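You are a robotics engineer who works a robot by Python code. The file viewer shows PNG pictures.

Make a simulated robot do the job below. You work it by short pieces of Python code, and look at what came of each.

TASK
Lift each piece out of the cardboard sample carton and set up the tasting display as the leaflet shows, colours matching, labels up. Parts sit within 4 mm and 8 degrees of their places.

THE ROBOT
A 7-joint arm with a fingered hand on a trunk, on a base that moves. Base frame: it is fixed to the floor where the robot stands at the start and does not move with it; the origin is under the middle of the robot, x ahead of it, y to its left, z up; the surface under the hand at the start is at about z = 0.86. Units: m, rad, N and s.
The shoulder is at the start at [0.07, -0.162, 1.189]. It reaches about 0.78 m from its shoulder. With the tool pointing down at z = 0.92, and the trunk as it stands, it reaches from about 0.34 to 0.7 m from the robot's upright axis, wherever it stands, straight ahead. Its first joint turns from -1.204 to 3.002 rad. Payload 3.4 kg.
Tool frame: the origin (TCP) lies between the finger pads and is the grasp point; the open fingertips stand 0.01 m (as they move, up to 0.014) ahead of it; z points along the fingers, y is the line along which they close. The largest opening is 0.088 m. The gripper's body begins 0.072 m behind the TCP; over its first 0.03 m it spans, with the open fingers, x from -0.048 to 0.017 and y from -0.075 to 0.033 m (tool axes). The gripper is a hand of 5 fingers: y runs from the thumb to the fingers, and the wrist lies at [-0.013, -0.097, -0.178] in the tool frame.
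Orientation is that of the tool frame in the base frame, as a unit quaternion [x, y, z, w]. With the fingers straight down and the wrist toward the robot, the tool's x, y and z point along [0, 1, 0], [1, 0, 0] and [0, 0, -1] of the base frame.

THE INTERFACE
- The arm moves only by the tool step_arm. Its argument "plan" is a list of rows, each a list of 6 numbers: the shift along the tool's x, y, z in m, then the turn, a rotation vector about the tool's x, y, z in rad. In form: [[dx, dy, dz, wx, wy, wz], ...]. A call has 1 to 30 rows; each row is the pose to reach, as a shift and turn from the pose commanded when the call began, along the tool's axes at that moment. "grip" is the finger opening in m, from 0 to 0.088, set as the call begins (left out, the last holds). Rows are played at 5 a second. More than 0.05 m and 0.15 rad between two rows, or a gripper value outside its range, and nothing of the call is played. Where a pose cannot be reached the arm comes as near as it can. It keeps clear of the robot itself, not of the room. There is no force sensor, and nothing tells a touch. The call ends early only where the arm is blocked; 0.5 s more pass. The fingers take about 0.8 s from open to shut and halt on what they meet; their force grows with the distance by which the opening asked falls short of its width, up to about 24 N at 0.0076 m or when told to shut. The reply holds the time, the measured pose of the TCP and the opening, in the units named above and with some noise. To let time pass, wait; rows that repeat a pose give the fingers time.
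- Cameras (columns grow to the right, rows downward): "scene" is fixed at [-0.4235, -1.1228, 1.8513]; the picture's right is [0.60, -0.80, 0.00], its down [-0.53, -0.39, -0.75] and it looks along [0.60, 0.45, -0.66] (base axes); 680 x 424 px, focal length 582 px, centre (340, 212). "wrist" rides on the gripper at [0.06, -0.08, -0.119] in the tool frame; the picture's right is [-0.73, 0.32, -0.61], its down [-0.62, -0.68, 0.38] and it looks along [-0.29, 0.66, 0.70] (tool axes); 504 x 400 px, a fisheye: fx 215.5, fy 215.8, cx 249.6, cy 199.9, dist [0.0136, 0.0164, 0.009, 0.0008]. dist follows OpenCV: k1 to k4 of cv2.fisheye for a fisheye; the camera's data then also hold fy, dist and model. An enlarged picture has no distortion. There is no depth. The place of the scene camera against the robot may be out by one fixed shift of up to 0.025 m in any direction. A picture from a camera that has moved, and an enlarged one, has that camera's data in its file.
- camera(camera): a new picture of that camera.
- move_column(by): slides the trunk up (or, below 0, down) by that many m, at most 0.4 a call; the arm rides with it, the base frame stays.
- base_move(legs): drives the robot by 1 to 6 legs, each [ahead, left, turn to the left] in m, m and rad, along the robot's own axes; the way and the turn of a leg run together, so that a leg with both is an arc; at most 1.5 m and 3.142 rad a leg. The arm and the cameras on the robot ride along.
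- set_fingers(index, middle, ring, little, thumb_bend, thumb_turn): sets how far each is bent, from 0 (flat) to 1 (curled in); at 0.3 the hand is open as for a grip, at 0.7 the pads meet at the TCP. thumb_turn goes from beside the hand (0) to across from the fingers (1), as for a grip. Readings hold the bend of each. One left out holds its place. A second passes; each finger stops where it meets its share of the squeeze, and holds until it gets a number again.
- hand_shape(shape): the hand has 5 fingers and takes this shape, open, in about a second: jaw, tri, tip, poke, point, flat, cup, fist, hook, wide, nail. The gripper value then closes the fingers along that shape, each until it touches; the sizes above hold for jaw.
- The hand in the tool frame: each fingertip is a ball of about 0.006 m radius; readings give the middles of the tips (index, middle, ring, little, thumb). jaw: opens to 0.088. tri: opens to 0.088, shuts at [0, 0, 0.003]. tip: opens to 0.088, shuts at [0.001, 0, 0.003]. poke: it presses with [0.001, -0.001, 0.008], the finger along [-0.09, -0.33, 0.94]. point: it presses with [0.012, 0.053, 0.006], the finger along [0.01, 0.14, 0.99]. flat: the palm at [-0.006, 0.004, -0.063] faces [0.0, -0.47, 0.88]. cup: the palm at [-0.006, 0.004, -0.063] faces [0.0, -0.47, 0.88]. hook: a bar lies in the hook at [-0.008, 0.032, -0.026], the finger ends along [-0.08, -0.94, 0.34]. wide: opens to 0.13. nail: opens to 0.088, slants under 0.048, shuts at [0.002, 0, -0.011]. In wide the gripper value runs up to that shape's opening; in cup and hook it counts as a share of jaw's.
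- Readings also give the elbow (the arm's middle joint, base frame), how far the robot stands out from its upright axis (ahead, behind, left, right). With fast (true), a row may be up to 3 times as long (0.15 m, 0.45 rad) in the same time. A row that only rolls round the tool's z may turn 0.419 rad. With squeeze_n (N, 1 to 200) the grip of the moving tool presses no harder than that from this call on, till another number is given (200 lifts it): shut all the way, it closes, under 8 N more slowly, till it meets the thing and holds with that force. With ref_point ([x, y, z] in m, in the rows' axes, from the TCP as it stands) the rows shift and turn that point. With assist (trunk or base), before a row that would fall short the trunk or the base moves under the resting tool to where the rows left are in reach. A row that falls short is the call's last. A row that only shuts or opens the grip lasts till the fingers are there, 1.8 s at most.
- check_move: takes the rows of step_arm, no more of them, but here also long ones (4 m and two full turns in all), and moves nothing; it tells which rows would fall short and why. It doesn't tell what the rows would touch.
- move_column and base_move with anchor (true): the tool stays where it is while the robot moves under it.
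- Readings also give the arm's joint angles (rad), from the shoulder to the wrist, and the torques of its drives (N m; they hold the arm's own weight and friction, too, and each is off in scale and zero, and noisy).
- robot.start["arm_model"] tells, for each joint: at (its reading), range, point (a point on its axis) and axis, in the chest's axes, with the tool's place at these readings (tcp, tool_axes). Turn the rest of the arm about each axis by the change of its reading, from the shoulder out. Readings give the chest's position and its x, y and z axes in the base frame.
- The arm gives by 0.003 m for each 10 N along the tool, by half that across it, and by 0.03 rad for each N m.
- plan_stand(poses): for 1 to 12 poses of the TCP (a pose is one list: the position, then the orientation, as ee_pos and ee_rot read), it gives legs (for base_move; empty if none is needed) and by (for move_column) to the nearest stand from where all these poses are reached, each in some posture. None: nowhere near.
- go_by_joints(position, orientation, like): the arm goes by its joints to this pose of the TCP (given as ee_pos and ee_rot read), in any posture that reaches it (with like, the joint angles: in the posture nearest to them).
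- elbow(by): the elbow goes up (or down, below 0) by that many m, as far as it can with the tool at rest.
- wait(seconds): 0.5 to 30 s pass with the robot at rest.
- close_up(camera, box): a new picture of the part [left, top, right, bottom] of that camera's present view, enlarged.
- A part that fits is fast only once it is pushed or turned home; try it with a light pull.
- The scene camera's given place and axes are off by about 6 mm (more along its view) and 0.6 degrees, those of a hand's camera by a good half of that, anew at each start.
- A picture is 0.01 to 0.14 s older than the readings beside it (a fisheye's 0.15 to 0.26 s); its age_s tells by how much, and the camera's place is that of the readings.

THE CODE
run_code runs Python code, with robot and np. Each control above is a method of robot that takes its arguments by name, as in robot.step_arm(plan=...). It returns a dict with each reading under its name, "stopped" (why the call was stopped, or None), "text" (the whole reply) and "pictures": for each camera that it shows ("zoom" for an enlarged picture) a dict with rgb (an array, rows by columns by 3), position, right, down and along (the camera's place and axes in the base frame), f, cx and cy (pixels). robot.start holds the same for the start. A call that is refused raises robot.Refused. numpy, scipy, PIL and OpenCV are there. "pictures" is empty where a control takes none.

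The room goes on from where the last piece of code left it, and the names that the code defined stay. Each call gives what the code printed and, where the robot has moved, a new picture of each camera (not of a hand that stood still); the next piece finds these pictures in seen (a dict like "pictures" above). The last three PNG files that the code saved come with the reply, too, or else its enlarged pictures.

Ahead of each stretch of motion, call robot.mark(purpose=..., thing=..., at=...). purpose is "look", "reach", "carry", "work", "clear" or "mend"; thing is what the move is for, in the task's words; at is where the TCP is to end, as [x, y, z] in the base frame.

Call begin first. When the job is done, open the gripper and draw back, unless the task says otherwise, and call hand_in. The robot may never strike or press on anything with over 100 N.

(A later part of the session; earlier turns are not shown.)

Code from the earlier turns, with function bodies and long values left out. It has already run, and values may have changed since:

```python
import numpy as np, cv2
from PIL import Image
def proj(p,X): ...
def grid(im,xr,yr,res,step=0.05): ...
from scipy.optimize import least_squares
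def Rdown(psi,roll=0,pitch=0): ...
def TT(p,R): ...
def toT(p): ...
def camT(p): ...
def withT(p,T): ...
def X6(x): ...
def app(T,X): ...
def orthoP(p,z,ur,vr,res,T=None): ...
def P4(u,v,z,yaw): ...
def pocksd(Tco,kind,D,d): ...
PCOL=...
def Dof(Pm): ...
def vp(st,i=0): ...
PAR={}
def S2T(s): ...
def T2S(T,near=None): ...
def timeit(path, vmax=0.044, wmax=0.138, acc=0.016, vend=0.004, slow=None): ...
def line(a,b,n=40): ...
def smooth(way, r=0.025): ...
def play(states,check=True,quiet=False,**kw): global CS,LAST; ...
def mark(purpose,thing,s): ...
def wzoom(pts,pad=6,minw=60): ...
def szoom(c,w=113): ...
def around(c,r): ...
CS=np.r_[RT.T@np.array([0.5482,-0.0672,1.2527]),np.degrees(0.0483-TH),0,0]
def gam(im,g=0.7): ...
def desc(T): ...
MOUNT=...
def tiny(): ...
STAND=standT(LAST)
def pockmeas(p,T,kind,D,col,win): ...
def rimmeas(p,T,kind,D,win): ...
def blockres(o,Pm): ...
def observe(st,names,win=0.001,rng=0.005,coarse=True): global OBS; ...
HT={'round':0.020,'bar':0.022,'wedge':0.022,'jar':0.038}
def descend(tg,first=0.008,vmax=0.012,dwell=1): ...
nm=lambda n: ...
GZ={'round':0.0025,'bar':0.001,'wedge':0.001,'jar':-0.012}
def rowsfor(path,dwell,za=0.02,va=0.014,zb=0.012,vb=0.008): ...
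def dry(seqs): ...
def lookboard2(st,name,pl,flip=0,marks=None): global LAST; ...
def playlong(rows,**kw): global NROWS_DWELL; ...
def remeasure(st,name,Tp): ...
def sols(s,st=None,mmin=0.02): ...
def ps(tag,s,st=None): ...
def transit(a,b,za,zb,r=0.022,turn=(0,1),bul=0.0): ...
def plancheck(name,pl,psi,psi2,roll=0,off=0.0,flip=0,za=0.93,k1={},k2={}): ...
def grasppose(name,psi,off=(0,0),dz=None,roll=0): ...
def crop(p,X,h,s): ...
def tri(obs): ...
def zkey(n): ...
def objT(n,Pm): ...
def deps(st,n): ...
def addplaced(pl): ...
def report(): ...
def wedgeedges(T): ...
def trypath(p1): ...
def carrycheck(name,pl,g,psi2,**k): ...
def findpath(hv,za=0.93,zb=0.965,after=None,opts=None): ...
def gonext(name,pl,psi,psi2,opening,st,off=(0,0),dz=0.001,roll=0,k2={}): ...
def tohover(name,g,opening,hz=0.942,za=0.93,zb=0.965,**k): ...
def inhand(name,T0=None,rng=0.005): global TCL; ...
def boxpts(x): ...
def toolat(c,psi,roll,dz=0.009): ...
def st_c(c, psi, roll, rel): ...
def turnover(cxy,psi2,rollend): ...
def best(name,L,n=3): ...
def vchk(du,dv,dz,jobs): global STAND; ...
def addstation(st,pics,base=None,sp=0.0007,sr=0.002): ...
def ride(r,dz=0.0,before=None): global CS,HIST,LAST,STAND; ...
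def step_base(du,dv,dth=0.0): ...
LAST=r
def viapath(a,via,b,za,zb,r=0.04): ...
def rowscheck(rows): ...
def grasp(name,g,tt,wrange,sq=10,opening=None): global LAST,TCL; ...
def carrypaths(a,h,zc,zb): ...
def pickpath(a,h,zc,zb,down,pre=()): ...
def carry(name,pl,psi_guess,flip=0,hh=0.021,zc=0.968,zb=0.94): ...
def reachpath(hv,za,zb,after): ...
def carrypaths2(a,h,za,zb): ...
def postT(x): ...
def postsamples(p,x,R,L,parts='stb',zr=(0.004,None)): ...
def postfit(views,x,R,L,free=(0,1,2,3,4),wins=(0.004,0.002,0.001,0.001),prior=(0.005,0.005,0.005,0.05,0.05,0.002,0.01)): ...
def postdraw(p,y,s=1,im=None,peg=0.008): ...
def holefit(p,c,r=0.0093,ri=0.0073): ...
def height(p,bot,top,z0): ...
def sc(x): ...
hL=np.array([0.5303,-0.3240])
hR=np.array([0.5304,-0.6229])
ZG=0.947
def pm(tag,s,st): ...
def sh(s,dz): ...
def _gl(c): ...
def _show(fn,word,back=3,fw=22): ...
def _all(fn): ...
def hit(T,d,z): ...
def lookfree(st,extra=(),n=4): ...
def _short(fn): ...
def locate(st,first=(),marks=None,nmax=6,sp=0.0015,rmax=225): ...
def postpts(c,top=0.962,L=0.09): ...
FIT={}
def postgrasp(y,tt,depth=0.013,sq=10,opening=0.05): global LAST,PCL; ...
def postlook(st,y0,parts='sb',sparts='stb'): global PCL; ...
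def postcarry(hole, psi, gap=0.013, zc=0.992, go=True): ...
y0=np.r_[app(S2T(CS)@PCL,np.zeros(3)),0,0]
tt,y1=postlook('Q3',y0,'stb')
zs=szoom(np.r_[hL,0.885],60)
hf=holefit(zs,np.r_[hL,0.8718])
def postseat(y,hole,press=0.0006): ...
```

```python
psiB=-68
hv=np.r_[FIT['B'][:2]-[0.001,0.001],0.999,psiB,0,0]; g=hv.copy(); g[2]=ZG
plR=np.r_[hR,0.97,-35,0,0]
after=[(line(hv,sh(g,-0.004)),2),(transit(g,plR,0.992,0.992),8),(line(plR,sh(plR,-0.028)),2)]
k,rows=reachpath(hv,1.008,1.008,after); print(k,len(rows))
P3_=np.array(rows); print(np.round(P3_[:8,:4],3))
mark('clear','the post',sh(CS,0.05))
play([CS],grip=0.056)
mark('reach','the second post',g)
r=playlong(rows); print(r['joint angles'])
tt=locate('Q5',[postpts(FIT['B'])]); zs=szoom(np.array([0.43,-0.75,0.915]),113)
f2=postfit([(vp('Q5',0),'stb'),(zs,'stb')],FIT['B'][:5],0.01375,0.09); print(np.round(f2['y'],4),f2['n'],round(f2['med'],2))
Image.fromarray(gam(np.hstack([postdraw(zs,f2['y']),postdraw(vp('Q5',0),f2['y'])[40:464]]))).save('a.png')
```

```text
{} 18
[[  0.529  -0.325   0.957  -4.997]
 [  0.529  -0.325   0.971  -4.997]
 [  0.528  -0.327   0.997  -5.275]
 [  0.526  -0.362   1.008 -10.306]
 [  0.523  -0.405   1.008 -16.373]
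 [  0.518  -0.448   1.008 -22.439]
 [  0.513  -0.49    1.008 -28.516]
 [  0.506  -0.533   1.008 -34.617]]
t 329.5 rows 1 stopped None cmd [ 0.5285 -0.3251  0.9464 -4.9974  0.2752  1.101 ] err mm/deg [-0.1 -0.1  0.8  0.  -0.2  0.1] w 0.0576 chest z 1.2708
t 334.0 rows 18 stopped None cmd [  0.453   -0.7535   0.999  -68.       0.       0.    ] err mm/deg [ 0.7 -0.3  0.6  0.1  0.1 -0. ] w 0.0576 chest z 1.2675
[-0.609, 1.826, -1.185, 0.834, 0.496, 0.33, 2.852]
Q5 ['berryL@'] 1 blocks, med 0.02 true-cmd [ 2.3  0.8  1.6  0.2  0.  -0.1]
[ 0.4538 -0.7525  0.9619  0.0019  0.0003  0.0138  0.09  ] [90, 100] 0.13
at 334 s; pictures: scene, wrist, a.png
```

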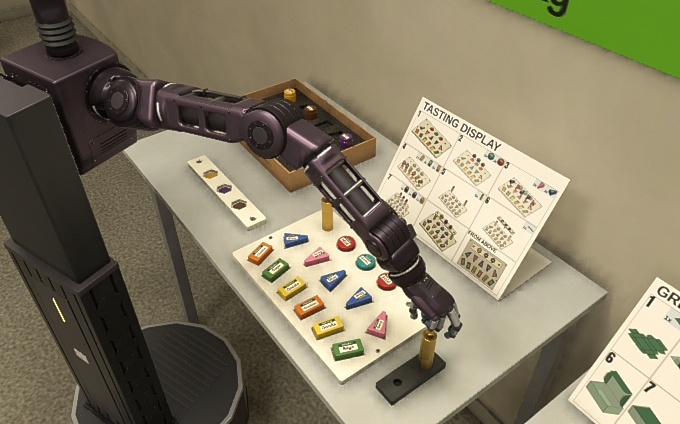

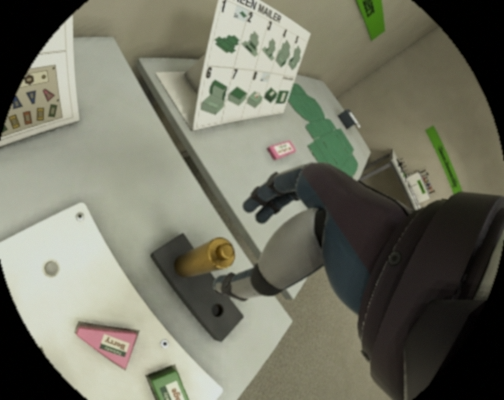

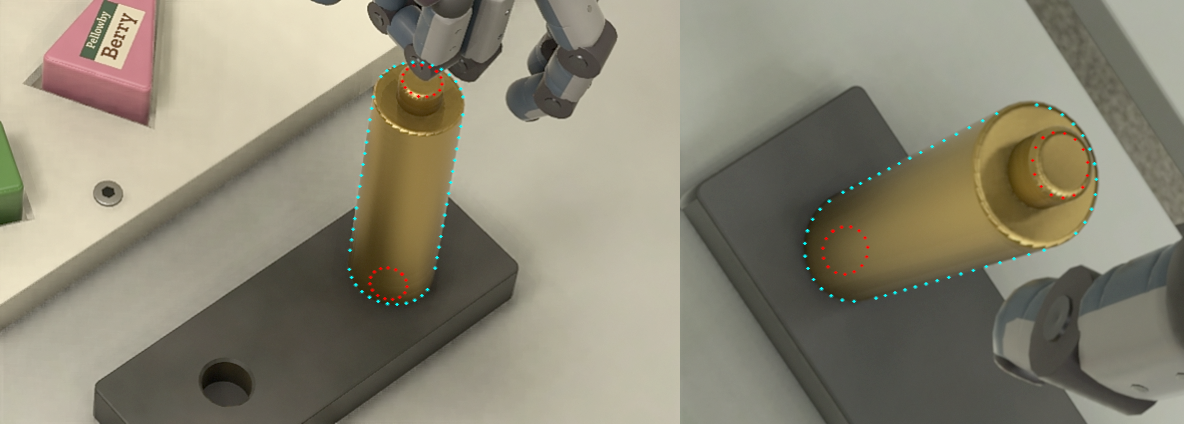

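```python
def postgrasp(y,tt,depth=0.013,sq=10,opening=0.05):
    global LAST,PCL
    R_=Rdown(np.radians(CS[3])); tg=np.r_[y[:2]+0.0012*R_[:2,1],y[2]-depth,CS[3],0,0]
    tg[:3]-=(tt-CS)[:3]*[0.6,1,0.6]; tg[4:]=CS[4:]
    rows_=descend(tg,first=0.012,vmax=0.016,dwell=0); print(rowscheck(rows_))
    play(rows_,grip=opening); r_=play([CS],grip=0.0,squeeze_n=sq,quiet=True)
    if r_['gripper_width']>0.029: r_=LAST=robot.wait(seconds=0.5)
    print('grip',r_['gripper_width'],[r_['fingertips'][i] for i in(0,1,4)])
postgrasp(f2['y'],tt)
tt,yB=postlook('Q6',f2['y'],'stb')
if 0.017<LAST['gripper_width']<0.026 and np.abs(PCL[:2,3]).max()<0.004 and np.abs(PCL[:2,2]).max()<0.06:
    postcarry(hR,-35)
    y0=np.r_[app(S2T(CS)@PCL,np.zeros(3)),0,0]
    tt,y1=postlook('Q7',y0,'stb')
```

```text
every row is in reach
t 336.2 rows 5 stopped None cmd [  0.4529  -0.7545   0.9479 -68.       0.       0.    ] err mm/deg [ 1.6 -0.4 -0.2  0.1  0.1 -0. ] w 0.0515 chest z 1.2675
grip 0.0204 [[0.0073, 0.0137, 0.0028], [-0.0079, 0.0159, 0.0029], [0.0004, -0.0193, 0.0021]]
Q6 ['berryL@'] 1 blocks, med 0.03 true-cmd [ 2.4  0.9  0.7  0.1  0.  -0. ]
post [ 0.4537 -0.7536  0.9614  0.0028 -0.0091] [60, 58] 0.08 [0.1  0.18 0.1  1.59 2.41] bottom [ 0.4535 -0.7528  0.8715] in hand [ -1.4  -0.5 -12.8] [-0.   0.6]
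{} 13 [  0.5324  -0.6226   0.9709 -35.       0.       0.    ]
t 341.7 rows 13 stopped None cmd [  0.5324  -0.6226   0.9709 -35.       0.       0.    ] err mm/deg [-0.3 -0.8  0.5 -0.1 -0.1  0.1] w 0.0197 chest z 1.2675
[-0.093, 1.894, -1.152, 1.293, 0.435, 0.058, 2.142] 0.0197
Q7 ['mildR@', 'blueL@', 'berryL@'] 3 blocks, med 0.03 true-cmd [ 1.4  2.   0.7 -0.1  0.   0.2]
post [ 0.5327 -0.6226  0.9834  0.0121 -0.0013] [70, 79] 0.13 [0.08 0.1  0.09 1.26 1.6 ] bottom [ 0.5317 -0.6225  0.8934] in hand [ -2.2   0.3 -11.8] [0.4 0.4]
at 342 s; pictures: scene, wrist, a.png
```

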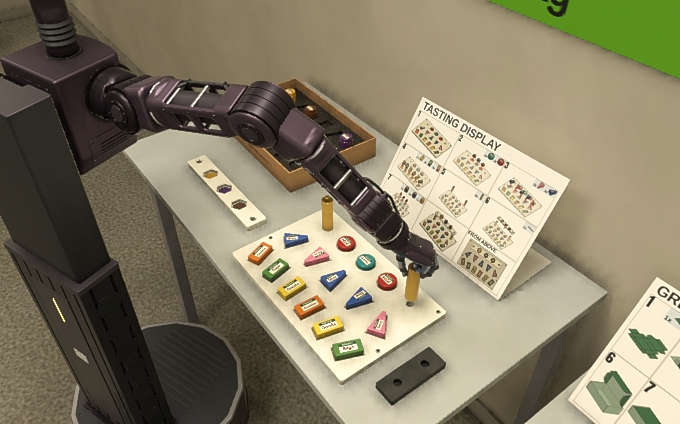

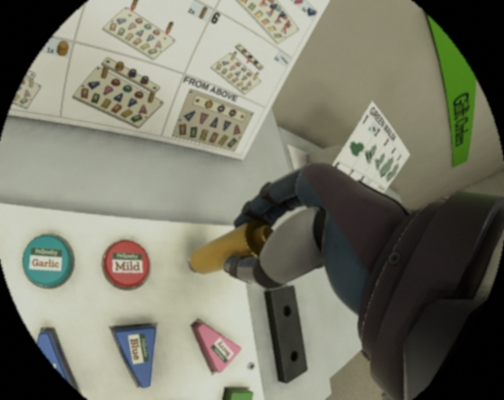

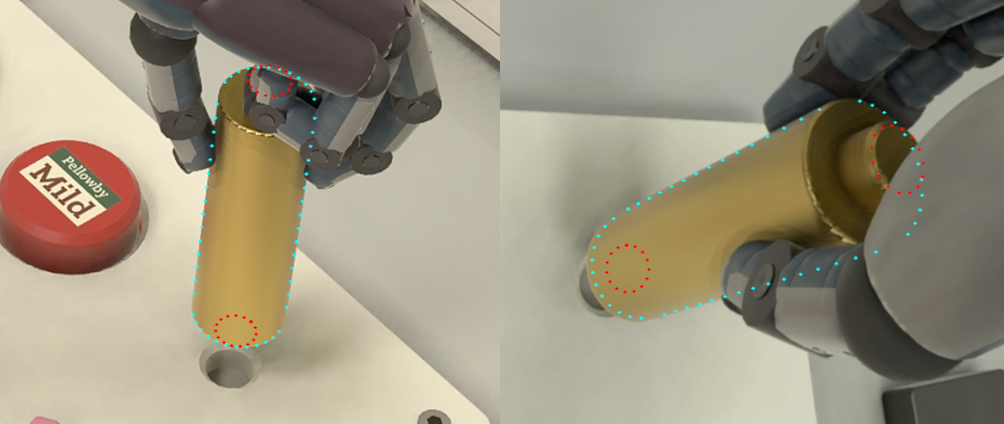

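```python
zs=szoom(np.r_[hR,0.885],60); hf=holefit(zs,np.r_[hR,0.8718]); print(hf)
if np.linalg.norm(hf[0][:2]-hR)<0.001:
    r=postseat(y1,hR)
    tt,y2=postlook('Q8',np.r_[hR,0.9618,0,0],'stb')
zs=szoom(np.r_[hL,0.918],95); fL=postfit([(zs,'stb')],np.r_[hL,0.9618,0,0],0.01375,0.09,free=(0,1)); print('left post',np.round(fL['y'],4),fL['n'],fL['med'])
Image.fromarray(gam(postdraw(zs,fL['y']))).save('b.png')
```

```text
(array([ 0.53012146, -0.6232002 ,  0.8718    ]), np.float64(0.007329322602966141), 41)
shift [ -2.2  -0.3 -22.2  -0.    0.3  -0.6]
6 every row is in reach
t 343.0 rows 6 stopped None cmd [  0.5302  -0.6229   0.9487 -35.0018   0.3357  -0.6127] err mm/deg [-0.3 -0.2  1.3 -0.1 -0.2 -0. ] w 0.0197 chest z 1.2675
Q8 ['mildR@', 'blueL@', 'berryL@'] 3 blocks, med 0.02 true-cmd [ 1.   0.2  2.2 -0.  -0.2 -0. ]
post [ 0.5297 -0.6239  0.963  -0.003  -0.0038] [75, 80] 0.09 [0.08 0.1  0.08 1.19 1.46] bottom [ 0.53   -0.6235  0.873 ] in hand [ -1.8  -0.4 -12. ] [-0.1  0.6]
left post [ 0.5297 -0.3245  0.9618  0.      0.      0.0138  0.09  ] [74] 0.11004487743829669
at 343 s; pictures: scene, wrist, a.png, b.png
```

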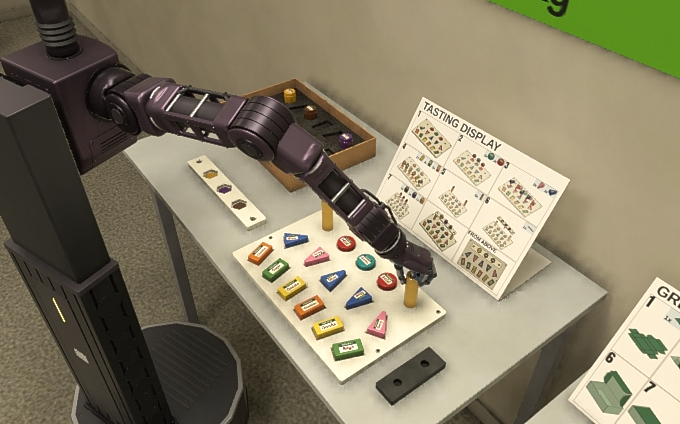

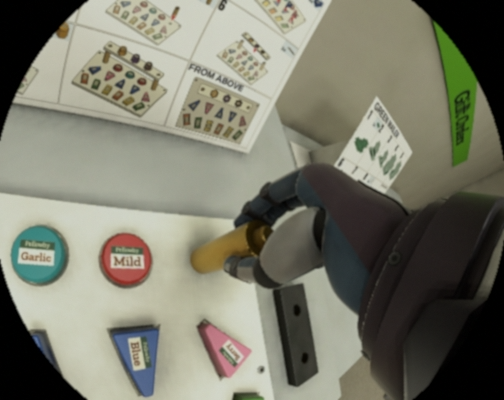

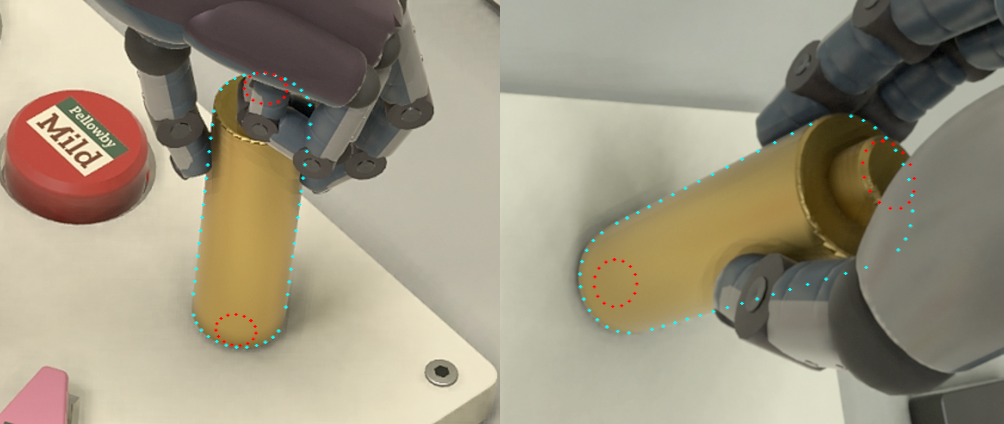

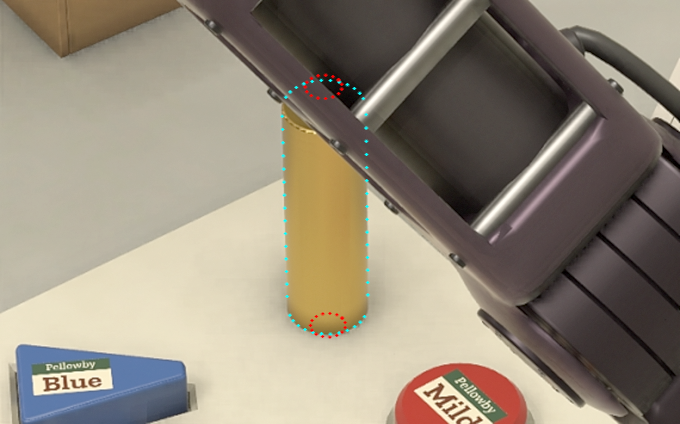

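```python
_short(objT); _short(blockres); _short(deps); _short(observe); _short(holefit)
print(GZ,HT); print({k:(np.round(v,4)) for k,v in PAR.items() if not k.startswith('st_') and (k[0]=='x' or 'hex' in k or k.startswith('D') or k=='shelf')})
print([ (k) for k in PAR if not k.startswith('st_')])
tiny()
```

```text
objT n PCOL contains_op pop_jump_if_false:to L3 Pm, n 0 [] 'x' compare_op:bool(==) pop_jump_if_false:to L1 'shelf' jump_forward:to L2 'board' [] =b, Pm n [] =x P4 b 0 [] b 1 [] b 2 [] np degrees b 3 [] ()1 ()4 P4 x 0 [] x 1 [] 0 np degrees x 2 [] ()1 ()4 @ return_value Pm, n [] =x P4 x 0 [] x 1 [] Pm zkey n ()1 [] 0 [] np degrees x 2 [] ()1 ()4 return_value
blockres np linalg inv objT o 'n' [] Pm ()2 ()1 viewT o 'st' [] Pm ()2 @ =Tco o 'n' [] PCOL contains_op pop_jump_if_false:to L3 pocksd Tco, o 'n' [] 0 [] Dof Pm ()1 o 'd' [] ()4 =S o 'I' [] pop_jump_if_not_none:to L1 S max 0 ()1 jump_forward:to L2 S, o 'I' [] np arange S shape 1 [] ()1 build_tuple [] o 'sig' [] / return_value kindof o 'n' [] ()1 =k labres Tco, k o 'd' [] o 'I' [] Pm 'L_' k + [] ()5 o 'sig' [] / return_value
deps STA st [] =S, S 'cam' [] 'scene' compare_op:bool(==) pop_jump_if_false:to L1 'scene' build_list jump_forward:to L4 'he' 'st_' st + build_list S 'base' [] pop_jump_if_false:to L2 'base_' S 'base' [] + build_list jump_forward:to L3 build_list + =d d, n PCOL contains_op pop_jump_if_false:to L7 n, n 0 [] 'x' compare_op:bool(==) pop_jump_if_false:to L5 'shelf' jump_forward:to L6 'board' 'D_' n 0 [] + 'D_lv' build_list + return_value n zkey n ()1 'L_' kindof n ()1 + build_list + return_value
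observe OBS o build_list for_iter:to L3 =o, o 'st' [] st compare_op:bool(==) pop_jump_if_false:to L2 o 'n' [] names contains_op pop_jump_if_false:to L2 jump_backward:to L1 o list_append jump_backward:to L1 =o store_global:OBS LAB for_iter:to L5 =k list PAR 'L_' k + [] ()1 LAB k store_subscr jump_backward:to L4 range len STA st [] 'pics' [] ()1 ()1 extended_arg for_iter:to L25 =i vp st, i ()2 =p, p 'rgb' [] shape None 2 binary_slice unpack_sequence =H, W p 'f' [] 250 compare_op:bool(<) pop_jump_if_false:to L7 jump_backward:to L6 names extended_arg for_iter:to L24 =n objT n PAR ()2 =T proj p, T None 3 build_slice 3 build_tuple [] ()2 =c, T None 3 build_slice 3 build_tuple [] p 'position' [] - p 'along' [] @ =dist dist 0.03 compare_op:bool(<) pop_jump_if_true:to L12 0 c 0 [] copy compare_op:bool(<) pop_jump_if_false:to L9 W compare_op:bool(<) pop_jump_if_false:to L12 jump_forward:to L10 jump_forward:to L12 0 c 1 [] copy compare_op:bool(<) pop_jump_if_false:to L11 H compare_op:bool(<) pop_jump_if_true:to L13 jump_forward:to L12 jump_backward:to L8 build_list =ms n PCOL contains_op pop_jump_if_false:to L16 pockmeas p, T n 0 [] Dof PAR ()1 PCOL n [] win ()6 =d len d ()1 20 compare_op:bool(<) pop_jump_if_false:to L14 jump_backward:to L8 ms append d None build_tuple ()1 win 0.001 compare_op:bool(<=) pop_jump_if_false:to L15 rimmeas p, T n 0 [] Dof PAR ()1 0.0008 ()5 unpack_sequence =d =I len d ()1 15 compare_op:bool(>) pop_jump_if_false:to L15 ms append d I build_tuple ()1 jump_forward:to L19 labfit p, n T, rng coarse ('coarse',) call_kw =f f pop_jump_if_none:to L17 f 'score' [] 0.6 compare_op:bool(<) pop_jump_if_true:to L17 f 'frac' [] 0.55 compare_op:bool(<) pop_jump_if_false:to L18 extended_arg jump_backward:to L8 ms append f 'd' [] f 'I' [] build_tuple ()1 ms for_iter:to L23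 unpack_sequence =d =I np linspace 0 len d ()1 1 - min len d ()1 40 ()2 ()3 astype int ()1 =k OBS append dict st, n d k [] I pop_jump_if_not_none:to L21 None jump_forward:to L22 I k [] 0.00012 0.45 dist * p 'f' [] / + ('st', 'n', 'd', 'I', 'sig') call_kw ()1 jump_backward:to L20 extended_arg jump_backward:to L8 extended_arg jump_backward:to L6 return_const:None =o
holefit make_cell:ri make_cell:h np array c float ()2 =c np linspace 0 2 np pi * 48 False ('endpoint',) call_kw =a np c_ np cos a ()1 np sin a ()1 0 a * build_tuple [] =N np r_ c None 2 binary_slice ri build_tuple [] =y (0.002, 0.001, 0.0007) for_iter:to L2 =win np r_ y None 2 binary_slice c 2 [] 0.002 - build_tuple [] N, y 2 [] * + =X, p 'position' [] X - =v, v N * sum 1 ()1 unary_negative v None None build_slice 2 build_tuple [] / -0.75 compare_op:> =k edges p, X k [] N, k [] win np ones 3 ()1 unary_negative 3 / ()5 unpack_sequence =uv, ok =st, ok st 6 compare_op:> &= =ok hit camT p ()1 rays p, uv ok [] ()2 c 2 [] 0.002 - ()3 store_deref:h least_squares h ri build_tuple <code object <lambda> at 0x7fcc5f94b1b0, file "<string>", line 44> make_function set_function_attribute:closure y 'soft_l1' 0.001 ('loss', 'x_scale') call_kw x =y jump_backward:to L1 np r_ y None 2 binary_slice c 2 [] build_tuple [] y 2 [] int ok sum ()0 ()1 build_tuple return_value
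{'round': 0.003, 'bar': 0.0005, 'wedge': 0.0005, 'jar': -0.012} {'round': 0.022, 'bar': 0.024, 'wedge': 0.024, 'jar': 0.038}
{'shelf': array([ 0.4011, -0.0352,  0.8717, -0.0019]), 'x1': array([-0.    ,  0.0798,  0.0015]), 'x2': array([ 0.    , -0.    ,  0.0009]), 'x3': array([-0.    , -0.0797,  0.0004]), 'D_c': array([0.0228]), 'D_b': array([0.0298, 0.0159]), 'D_w': array([0.039 , 0.0185, 0.0152, 0.278 ]), 'D_x': array([0.0188, 0.0101]), 'D_lv': array([0.01 , 0.002, 0.002, 0.002])}
['scene', 'he', 'base_0', 'board', 'shelf', 'c1', 'c2', 'c3', 'w1', 'w2', 'w3', 'w4', 'w5', 'b1', 'b2', 'b3', 'b4', 'b5', 'b6', 'x1', 'x2', 'x3', 'D_c', 'D_b', 'D_w', 'D_x', 'D_lv', 'goudaF', 'mildL', 'chedF', 'blueF', 'sageF', 'mildR', 'blueL', 'chedM', 'garlic', 'blueR', 'sageM', 'honey', 'berryL', 'chutney', 'goudaB', 'berryR', 'fig', 'L_bar', 'z_bar', 'L_wedge', 'z_wedge', 'L_round', 'z_round', 'L_jar', 'z_jar', 'zp_round', 'garlic@', 'mildR@', 'mildL@', 'zp_wedge', 'blueF@', 'blueR@', 'blueL@', 'berryL@', 'berryR@', 'zp_bar', 'sageM@', 'goudaB@', 'chedM@', 'goudaF#', 'base_1', 'goudaF@', 'sageF@', 'chedF@']
at 343 s; pictures: t.png
```

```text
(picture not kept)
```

```python
SC=np.array([0.4011,-0.0352]); SG=np.array([0.5300,-0.4737])
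for zt in (1.30,1.34,1.38,1.42):
    st_=(*STAND[:3],zt); print('trunk',zt)
    pm('pick',np.r_[SC,0.871,0,0,0],st_); pm('up  ',np.r_[SC+[0.02,-0.02],1.0,0,0,0],st_); pm('mid ',np.r_[0.50,-0.22,1.0,0,0,0],st_); pm('put ',np.r_[SG,0.977,0,0,0],st_)
print(LAST['trunk travel left (down, up)'],LAST['joint angles'])
tiny()
```

```text
trunk 1.3
pick [ 0.401 -0.035  0.871  0.   ] 0 -87..-48 m0.22 [-0.48 -0.17 -0.22  2.25 -0.5  -1.2   0.42]
up   [ 0.421 -0.055  1.     0.   ] 
mid  [ 0.5  -0.22  1.    0.  ] 0 -180..-162 m0.06 [-0.56  1.29  0.12  2.46  0.45 -1.25  1.28] | 0 29..54 m0.06 [ 1.73 -0.21  2.34  2.46 -0.47 -1.35 -2.24]
put  [ 0.53  -0.474  0.977  0.   ] 2 126..177 m0.69 [ 0.65  1.87 -1.55  1.7   1.11 -0.07  0.73] | 0 -180..-126 m0.41 [-0.74  0.86  0.88  1.7   1.12 -0.99 -0.08]
trunk 1.34
pick [ 0.401 -0.035  0.871  0.   ] 0 -105..-48 m0.30 [-0.46 -0.06 -0.26  2.1  -0.51 -1.11  0.59]
up   [ 0.421 -0.055  1.     0.   ] 
mid  [ 0.5  -0.22  1.    0.  ] 0 -180..-144 m0.14 [-0.47  1.22 -0.08  2.37  0.32 -1.18  1.28] | 0 153..177 m0.14 [ 1.6   1.48 -2.38  2.37  0.21 -1.06  1.77]
put  [ 0.53  -0.474  0.977  0.   ] 2 123..177 m0.80 [ 0.69  1.77 -1.66  1.62 -0.35 -0.05  2.18] | 0 -180..-117 m0.48 [-0.67  0.83  0.77  1.62  1.1  -0.91 -0.14]
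trunk 1.38
pick [ 0.401 -0.035  0.871  0.   ] 0 -126..-45 m0.39 [-0.43  0.02 -0.31  1.94 -0.54 -1.03  0.76]
up   [ 0.421 -0.055  1.     0.   ] 0 -66..-57 m0.08 [-0.41 -0.32 -0.06  2.41 -0.42 -1.33  0.12]
mid  [ 0.5  -0.22  1.    0.  ] 0 -180..-114 m0.25 [-0.4   1.16 -0.24  2.26  0.21 -1.11  1.29] | 0 144..177 m0.25 [ 1.36  1.39 -2.28  2.26  0.08 -1.03  1.91]
put  [ 0.53  -0.474  0.977  0.   ] 0 -180..-102 m0.56 [-0.6   0.8   0.67  1.51  1.08 -0.83 -0.21] | 2 126..138 m0.40 [ 1.15  1.68 -2.15  1.51 -0.81 -0.07  2.6 ]
trunk 1.42
pick [ 0.401 -0.035  0.871  0.   ] 0 -153..-45 m0.47 [-0.37  0.09 -0.38  1.77 -0.57 -0.95  0.94]
up   [ 0.421 -0.055  1.     0.   ] 0 -90..-54 m0.19 [-0.44 -0.2  -0.09  2.28 -0.41 -1.22  0.28]
mid  [ 0.5  -0.22  1.    0.  ] 0 -180..-66 m0.37 [-0.33  1.1  -0.37  2.14  0.12 -1.03  1.31] | 0 135..177 m0.37 [ 1.11  1.31 -2.13  2.14 -0.02 -1.    2.  ]
put  [ 0.53  -0.474  0.977  0.   ] 0 -180..-81 m0.64 [-0.5   0.74  0.6   1.39  1.08 -0.77 -0.33] | 0 129..177 m0.46 [-0.69  0.99  0.36  1.39  1.25 -0.47 -0.11]
[-0.754, 0.186] [0.026, 1.824, -1.22, 1.272, 0.419, 0.012, 2.091]
at 343 s; pictures: t.png
```

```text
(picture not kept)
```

```python
def vz(path,dz): return [sh(s,dz) for s in path]
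for D1,D2 in ((0.10,0.07),(0.12,0.06),(0.16,0.0)):
    a0=sh(CS,D1); hv=np.r_[SC,0.905,0,0,0]; g=np.r_[SC,0.868,0,0,0]
    via=np.r_[0.47,-0.25,1.03,-10,0,0]
    p1=smooth([a0,via,np.r_[SC+[0.005,-0.01],0.96,0,0,0],hv],0.08)
    g2=sh(g,D2); pl=np.r_[SG,1.0,0,0,0]
    p2=smooth([g2,np.r_[0.43,-0.07,1.005,0,0,0],np.r_[0.50,-0.25,1.008,0,0,0],np.r_[SG+[0,0.01],1.008,0,0,0],pl],0.05)
    print(D1,D2,len(rowsfor(p1,0)),len(rowsfor(p2,0)),dry([(vz(p1,-D1),14),(vz(line(hv,g),-D1),2),(vz(p2,-D1-D2),12),(vz(line(pl,sh(pl,-0.03)),-D1-D2),2)]))
tiny()
```

```text
0.1 0.07 19 16 would fall short: row 10, 11, 12, 13, 14, 15, 16, 17, 18, 19, 28 (row 10: joint 4, 6 at its end (1 is at the shoulder); short by 0.025 m and 0.017 rad; another posture of the arm reaches the last pose
0.12 0.06 19 16 would fall short: row 10 (row 10: joint 6 at its end (1 is at the shoulder); short by 0.016 m and 0.017 rad; another posture of the arm reaches the last pose; with assist the robot looks for a place f
0.16 0.0 20 17 every row is in reach
at 343 s; pictures: scene, wrist, t.png
```

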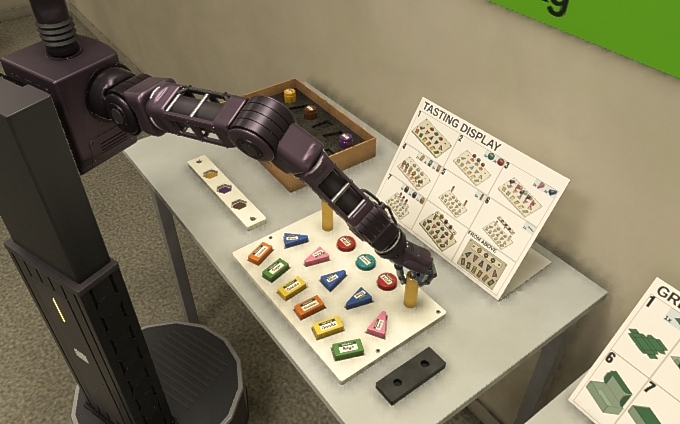

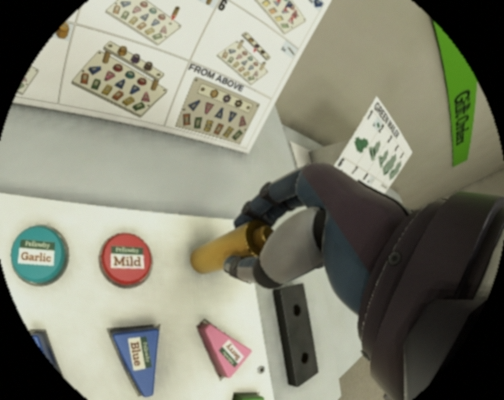

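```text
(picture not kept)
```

```python
mark('clear','the post',sh(CS,0.16))
play([CS],grip=0.056)
ride(robot.move_column(by=0.16),dz=0.16)
hv=np.r_[SC,0.903,0,0,0]; g=np.r_[SC,0.871,0,0,0]
via=np.r_[0.47,-0.25,1.03,-10,0,0]
p1=smooth([CS,via,np.r_[SC+[0.005,-0.01],0.96,0,0,0],hv],0.08); rows=rowsfor(p1,2,za=0.0)
c_=rowscheck(rows); print(len(rows),c_)
if c_.startswith('every'):
    mark('reach','the shelf',g); r=playlong(rows,grip=0.078); print(r['joint angles'])
for P2,nm_ in ((hL,'L'),(hR,'R')):
    zs=szoom(np.r_[P2,0.918],95); fL=postfit([(zs,'stb')],np.r_[P2,0.9618,0,0],0.01375,0.09,free=(0,1)); FIT[nm_]=fL['y']; print(nm_,np.round(fL['y'],4),fL['n'],round(fL['med'],2))
tiny()
```

```text
t 344.6 rows 1 stopped None cmd [  0.5302  -0.6229   0.9487 -35.0018   0.3357  -0.6127] err mm/deg [ 0.  -0.2  1.1 -0.1 -0.2 -0. ] w 0.0578 chest z 1.2675
t 347.0 None stand [ 0.076 -0.045 19.431  1.426] err [-0.2 -0.3 -0.2 -0.1 -0.2 -0. ] w 0.0578
21 every row is in reach
t 352.6 rows 21 stopped None cmd [ 0.4011 -0.0352  0.903   0.      0.      0.    ] err mm/deg [-0.2  0.4 -0.2 -0.2  0.3 -0. ] w 0.0798 chest z 1.4282
[-0.278, 0.316, -0.625, 1.883, -0.51, -1.166, 1.175]
L [ 0.5296 -0.3245  0.9618  0.      0.      0.0138  0.09  ] [102] 0.12
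R [ 0.5299 -0.623   0.9618  0.      0.      0.0138  0.09  ] [107] 0.07
at 353 s; pictures: scene, wrist, t.png
```

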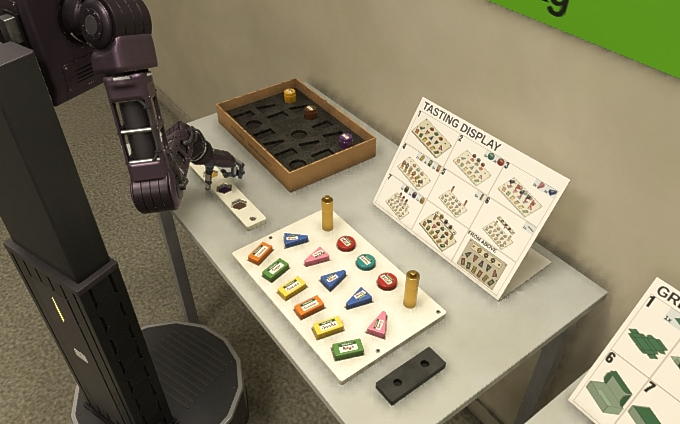

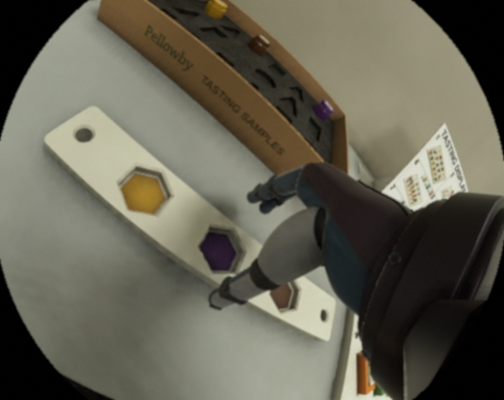

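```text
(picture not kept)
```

```python
print(LAST['elbow'])
def shT(): b=PAR['shelf']; return P4(b[0],b[1],b[2],np.degrees(b[3]))
HS=np.array([[0,0.1494,0],[0,-0.1494,0]])
def shpts(T): return [around(app(T,HS[0]),0.022),around(app(T,HS[1]),0.018),around(app(T,np.array([0,0.0798,0])),0.028),around(app(T,np.array([0,0.,0])),0.028),around(app(T,np.array([0,-0.0798,0])),0.026)]
tt=locate('Q9',shpts(shT()),marks=['x1','x2','x3'],nmax=0)
T_=shT(); print(PAR['shelf'])
for i in (0,1):
    hf=holefit(vp('Q9',i),app(T_,HS[i])); print('hole',i,np.round(app(np.linalg.inv(T_),hf[0])*1000,2),round(hf[1]*1000,2),hf[2])
zs=szoom(app(T_,HS[1]),50); hf=holefit(zs,app(T_,HS[1])); print('scene hole R',np.round(app(np.linalg.inv(T_),hf[0])*1000,2),round(hf[1]*1000,2),hf[2])
Image.fromarray(gam(np.hstack([cv2.resize(vp('Q9',i)['rgb'],(300,300)) for i in range(5)]))).save('a.png')
```

```text
[0.0831, -0.3017, 1.1358]
Q9 [] 6 blocks, med 0.06 true-cmd [ 0.7 -1.5 -0.1 -0.1  0.3  0. ]
[ 0.40112221 -0.03517581  0.87170647 -0.00195729]
hole 0 [ -0.11 149.3    0.  ] 7.32 48
hole 1 [   0.06 -149.15    0.  ] 7.32 33
scene hole R [   0.07 -149.65    0.  ] 7.35 35
at 353 s; pictures: a.png
```

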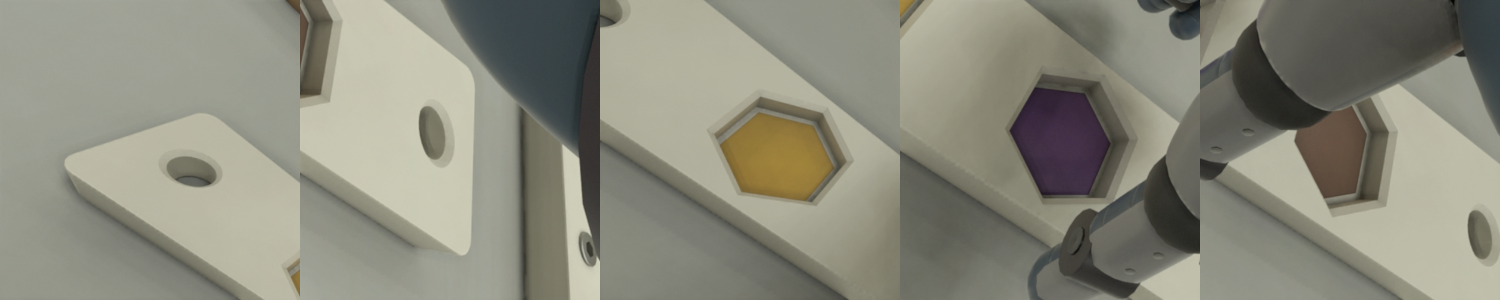

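```python
def shelffit(views,T0,wins=(0.003,0.0015,0.001),prior=(0.004,0.004,0.004,0.03,0.03,0.03),verbose=True):
    # views: list of (pic, [features]); features 'hL','hR','x1','x2','x3'
    T=T0.copy(); D=Dof(PAR); x=np.zeros(6)
    for win in wins:
        Ms=[]
        for p,feats in views:
            for ft in feats:
                try:
                    if ft[0]=='h':
                        c=app(T,HS[0 if ft=='hL' else 1]); hf=holefit(p,c)
                        if hf[2]<14 or abs(hf[1]-0.00733)>0.0004: continue
                        Ms.append(('h',ft,p,proj(p,hf[0]-[0,0,0.002]),np.linalg.norm(c-p['position'])/p['f']))
                    else:
                        Tx=P4(PAR[ft][0],PAR[ft][1],0,np.degrees(PAR[ft][2])); sig=0.00012+0.45*np.linalg.norm((T@Tx)[:3,3]-p['position'])/p['f']
                        d=pockmeas(p,T@Tx,'x',D,PCOL[ft],win)
                        if len(d)>=20: Ms.append(('p',ft,p,d[np.linspace(0,len(d)-1,min(len(d),30)).astype(int)],None,Tx,sig))
                        if win<=0.001:
                            d,I=rimmeas(p,T@Tx,'x',D,0.0008)
                            if len(d)>15: k=np.linspace(0,len(d)-1,min(len(d),30)).astype(int); Ms.append(('p',ft,p,d[k],I[k],Tx,sig))
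                except Exception as e_: pass
        def parts(x):
            Tn=T0@X6(x); R_=[]
            for m in Ms:
                if m[0]=='h': R_.append((proj(m[2],app(Tn,HS[0 if m[1]=='hL' else 1]-[0,0,0.002]))-m[3])*m[4]/0.00012)
                else:
                    S=pocksd(np.linalg.inv(Tn@m[5])@camT(m[2]),'x',D,m[3]); R_.append(0.5*(S.max(0) if m[4] is None else S[m[4],np.arange(S.shape[1])])/m[6])
            return R_
        x=least_squares(lambda x:np.concatenate(parts(x)+[x/np.array(prior)]),x,loss='soft_l1',x_scale=0.001).x; T=T0@X6(x)
    if verbose:
        print(' '.join('%s%s:%s'%(m[1],'s' if m[2]['cam']=='scene' else 'w',np.round(r_*0.12,2) if m[0]=='h' else '%.2f'%(np.median(abs(r_))*2*m[6]*1000)) for m,r_ in zip(Ms,parts(x))))
        print('shelf',desc(T),'holes',np.round(app(T,HS),4).tolist())
    return T
FEATS=['hL','hR','x1','x2','x3']
T_=shelffit([(vp('Q9',i),[FEATS[i]]) for i in range(5)],shT()@X6(np.array([0.001,-0.001,0.001,0.01,-0.01,0.004])))
tg=np.r_[SC+[0.0008,0.001],0.8712,-0.11,0,0]; tg[:4]-=(tt-CS)[:4]; tg[4:]=-(tt-CS)[4:]
rows=descend(tg,first=0.01,vmax=0.014,dwell=0); c_=rowscheck(rows); print(c_,np.round(tg,4))
if c_.startswith('every'):
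    play(rows); r=play([CS],grip=0.0,squeeze_n=12,quiet=True)
    if r['gripper_width']>0.055: r=LAST=robot.wait(seconds=0.5)
    print('grip',r['gripper_width'],[r['fingertips'][i] for i in(0,1,4)])
tiny()
```

```text
hLw:[-0.01 -0.05] hRw:[0.11 0.06] x1w:0.05 x1w:0.06 x2w:0.15 x2w:0.04 x3w:0.12 x3w:0.02
shelf pos [401.2 -35.2 871.6] yaw -0.1 tilt(u,v) [-0.1 -0. ] holes [[0.4014, 0.1142, 0.8717], [0.401, -0.1846, 0.8716]]
every row is in reach [ 0.4012 -0.0327  0.8713  0.0289 -0.2513 -0.0276]
t 353.9 rows 4 stopped None cmd [ 0.4012 -0.0327  0.8713  0.0289 -0.2513 -0.0276] err mm/deg [-0.3 -0.1 -0.2 -0.2  0.1  0.3] w 0.0798 chest z 1.4282
grip 0.0545 [[0.0074, 0.0303, 0.0044], [-0.0074, 0.0306, 0.004], [0.0007, -0.0343, 0.0033]]
at 356 s; pictures: scene, wrist, t.png
```

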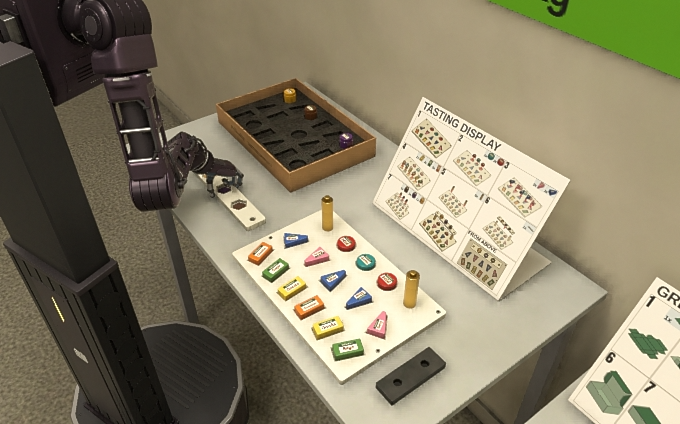

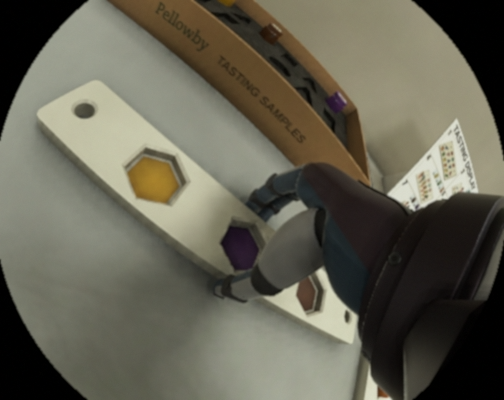

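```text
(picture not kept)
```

```python
def shelfinhand(T0=None):
    global TCS
    Tc=camT(toT(robot.camera(camera='wrist')['pictures']['wrist']))@X6(PAR['he'])
    T0=Tc@TCS if T0 is None else T0
    ps_=[withT(wzoom(x),Tc) for x in shpts(T0)]
    T=shelffit([(ps_[i],[FEATS[i]]) for i in range(5)],T0); TCS=np.linalg.inv(Tc)@T
    Tt=Tc@np.linalg.inv(MOUNT@X6(PAR['he'])); H_=np.linalg.inv(Tt)@T
    print('in hand',np.round(H_[:3,3]*1000,1),'long axis',np.round(H_[:3,1],4),'up',np.round(H_[:3,2],4)); return T,ps_
T_,ps_=shelfinhand(shT())
zw=wzoom(around(np.r_[SC,0.868],0.045)); zs=szoom(np.r_[SC,0.875],60)
Image.fromarray(gam(np.hstack([zs['rgb'],zw['rgb'][40:464]]))).save('a.png'); print(LAST['gripper_width'])
```

```text
hLw:[ 0.16 -0.09] hRw:[ 0.1  -0.02] x1w:0.11 x1w:0.07 x2w:0.13 x2w:0.10 x3w:0.13 x3w:0.03
shelf pos [397.3 -34.2 871.5] yaw 0.0 tilt(u,v) [0.1 0. ] holes [[0.3972, 0.1152, 0.8714], [0.3974, -0.1836, 0.8716]]
in hand [-1.1 -3.2  0.1] long axis [ 1.     -0.0033 -0.0015] up [-0.0015 -0.0029 -1.    ]
0.0545
at 356 s; pictures: a.png
```

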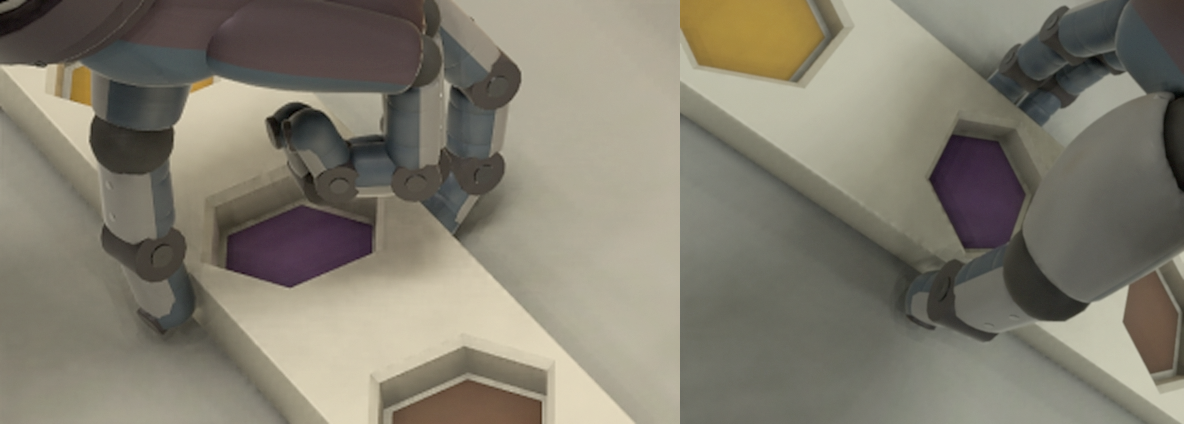

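```python
rr=robot.camera(camera='wrist'); print({k:v for k,v in rr.items() if k in('gripper_width','fingertips','bend','time_s','joint torques')}); print(LAST['bend'],LAST['joint torques'])
p=ps_[2]
im=orthoP(p,0.8716,(0.36,0.44),(0.01,0.08),0.0001)
Image.fromarray(grid(gam(im),(0.36,0.44),(0.01,0.08),0.0001,0.01)).save('a.png')
zw=wzoom(around(app(T_,np.array([-0.03,0,-0.008])),0.014),minw=40); zs=szoom(app(T_,np.array([-0.03,0,-0.008])),30); zf2=wzoom(around(app(T_,np.array([0.03,0,-0.004])),0.016),minw=40)
Image.fromarray(gam(np.hstack([zs['rgb'][:,120:560],zw['rgb'][40:464],zf2['rgb'][40:464]]))).save('b.png')
```

```text
{}
[0.47, 0.48, 0.96, 0.97, 0.43, 0.99] [2.04, -0.62, 1.0, 5.9, -0.52, 0.24, 0.04]
at 356 s; pictures: a.png, b.png
```

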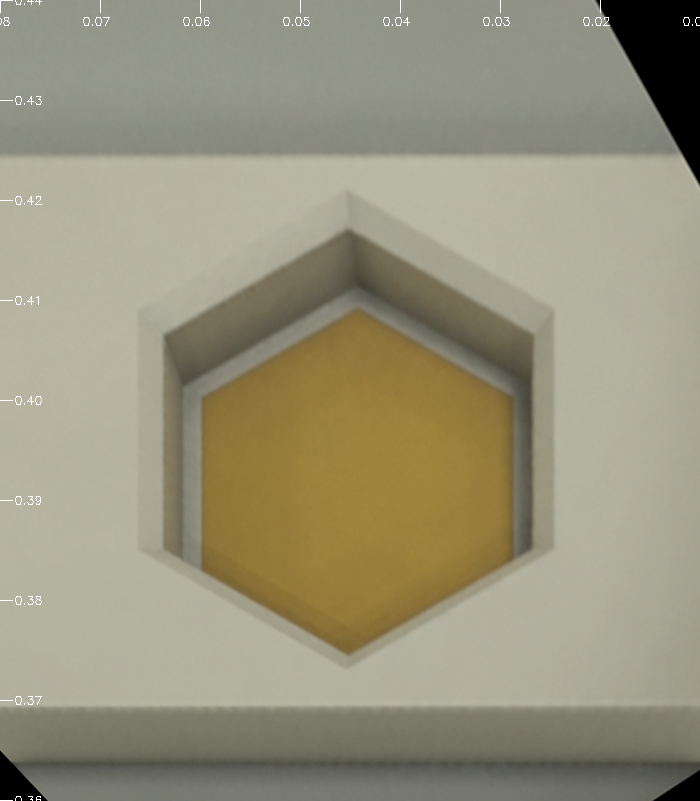

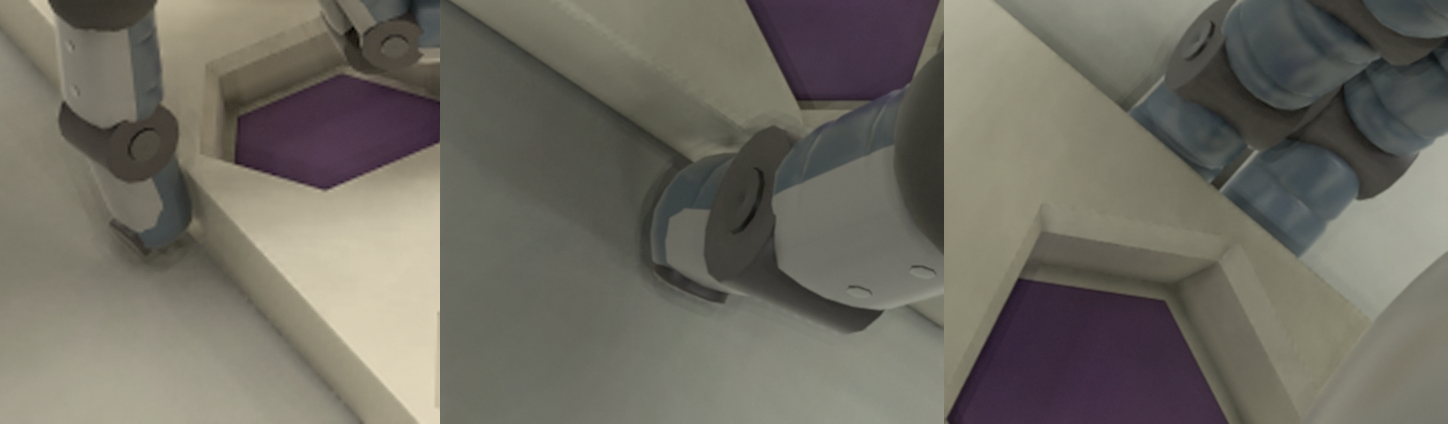

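```python
mark('carry','the shelf',np.r_[SG,0.978,0,0,0])
rows=timeit(line(CS,sh(CS,0.025)),vmax=0.007,acc=0.003,vend=0.003); rows=np.vstack([rows,rows[-1:]]); print(len(rows))
r=play(rows); print(r['gripper_width'],[r['fingertips'][i] for i in(0,1,4)])
T_,ps_=shelfinhand()
Image.fromarray(gam(np.hstack([cv2.resize(p['rgb'],(300,300)) for p in ps_]))).save('a.png')
```

```text
6
t 357.5 rows 6 stopped None cmd [ 0.4012 -0.0327  0.8963  0.0289 -0.2513 -0.0276] err mm/deg [-0.2  1.   0.3 -0.2  0.1  0.3] w 0.0506 chest z 1.4282
0.0506 [[0.0087, 0.0296, 0.0039], [-0.0065, 0.0301, 0.0026], [-0.0001, -0.0347, 0.0031]]
hLw:[ 0.04 -0.09] hRw:[ 0.13 -0.02] x1w:0.05 x1w:0.06 x2w:0.12 x2w:0.11 x3w:0.10 x3w:0.06
shelf pos [399.2 -34.6 897.2] yaw 0.1 tilt(u,v) [-0.1 -0.9] holes [[0.399, 0.1148, 0.8996], [0.3994, -0.184, 0.8948]]
in hand [-1.  -2.1  0.1] long axis [ 0.9998 -0.0039 -0.0174] up [-0.0174 -0.0068 -0.9998]
at 358 s; pictures: scene, wrist, a.png
```

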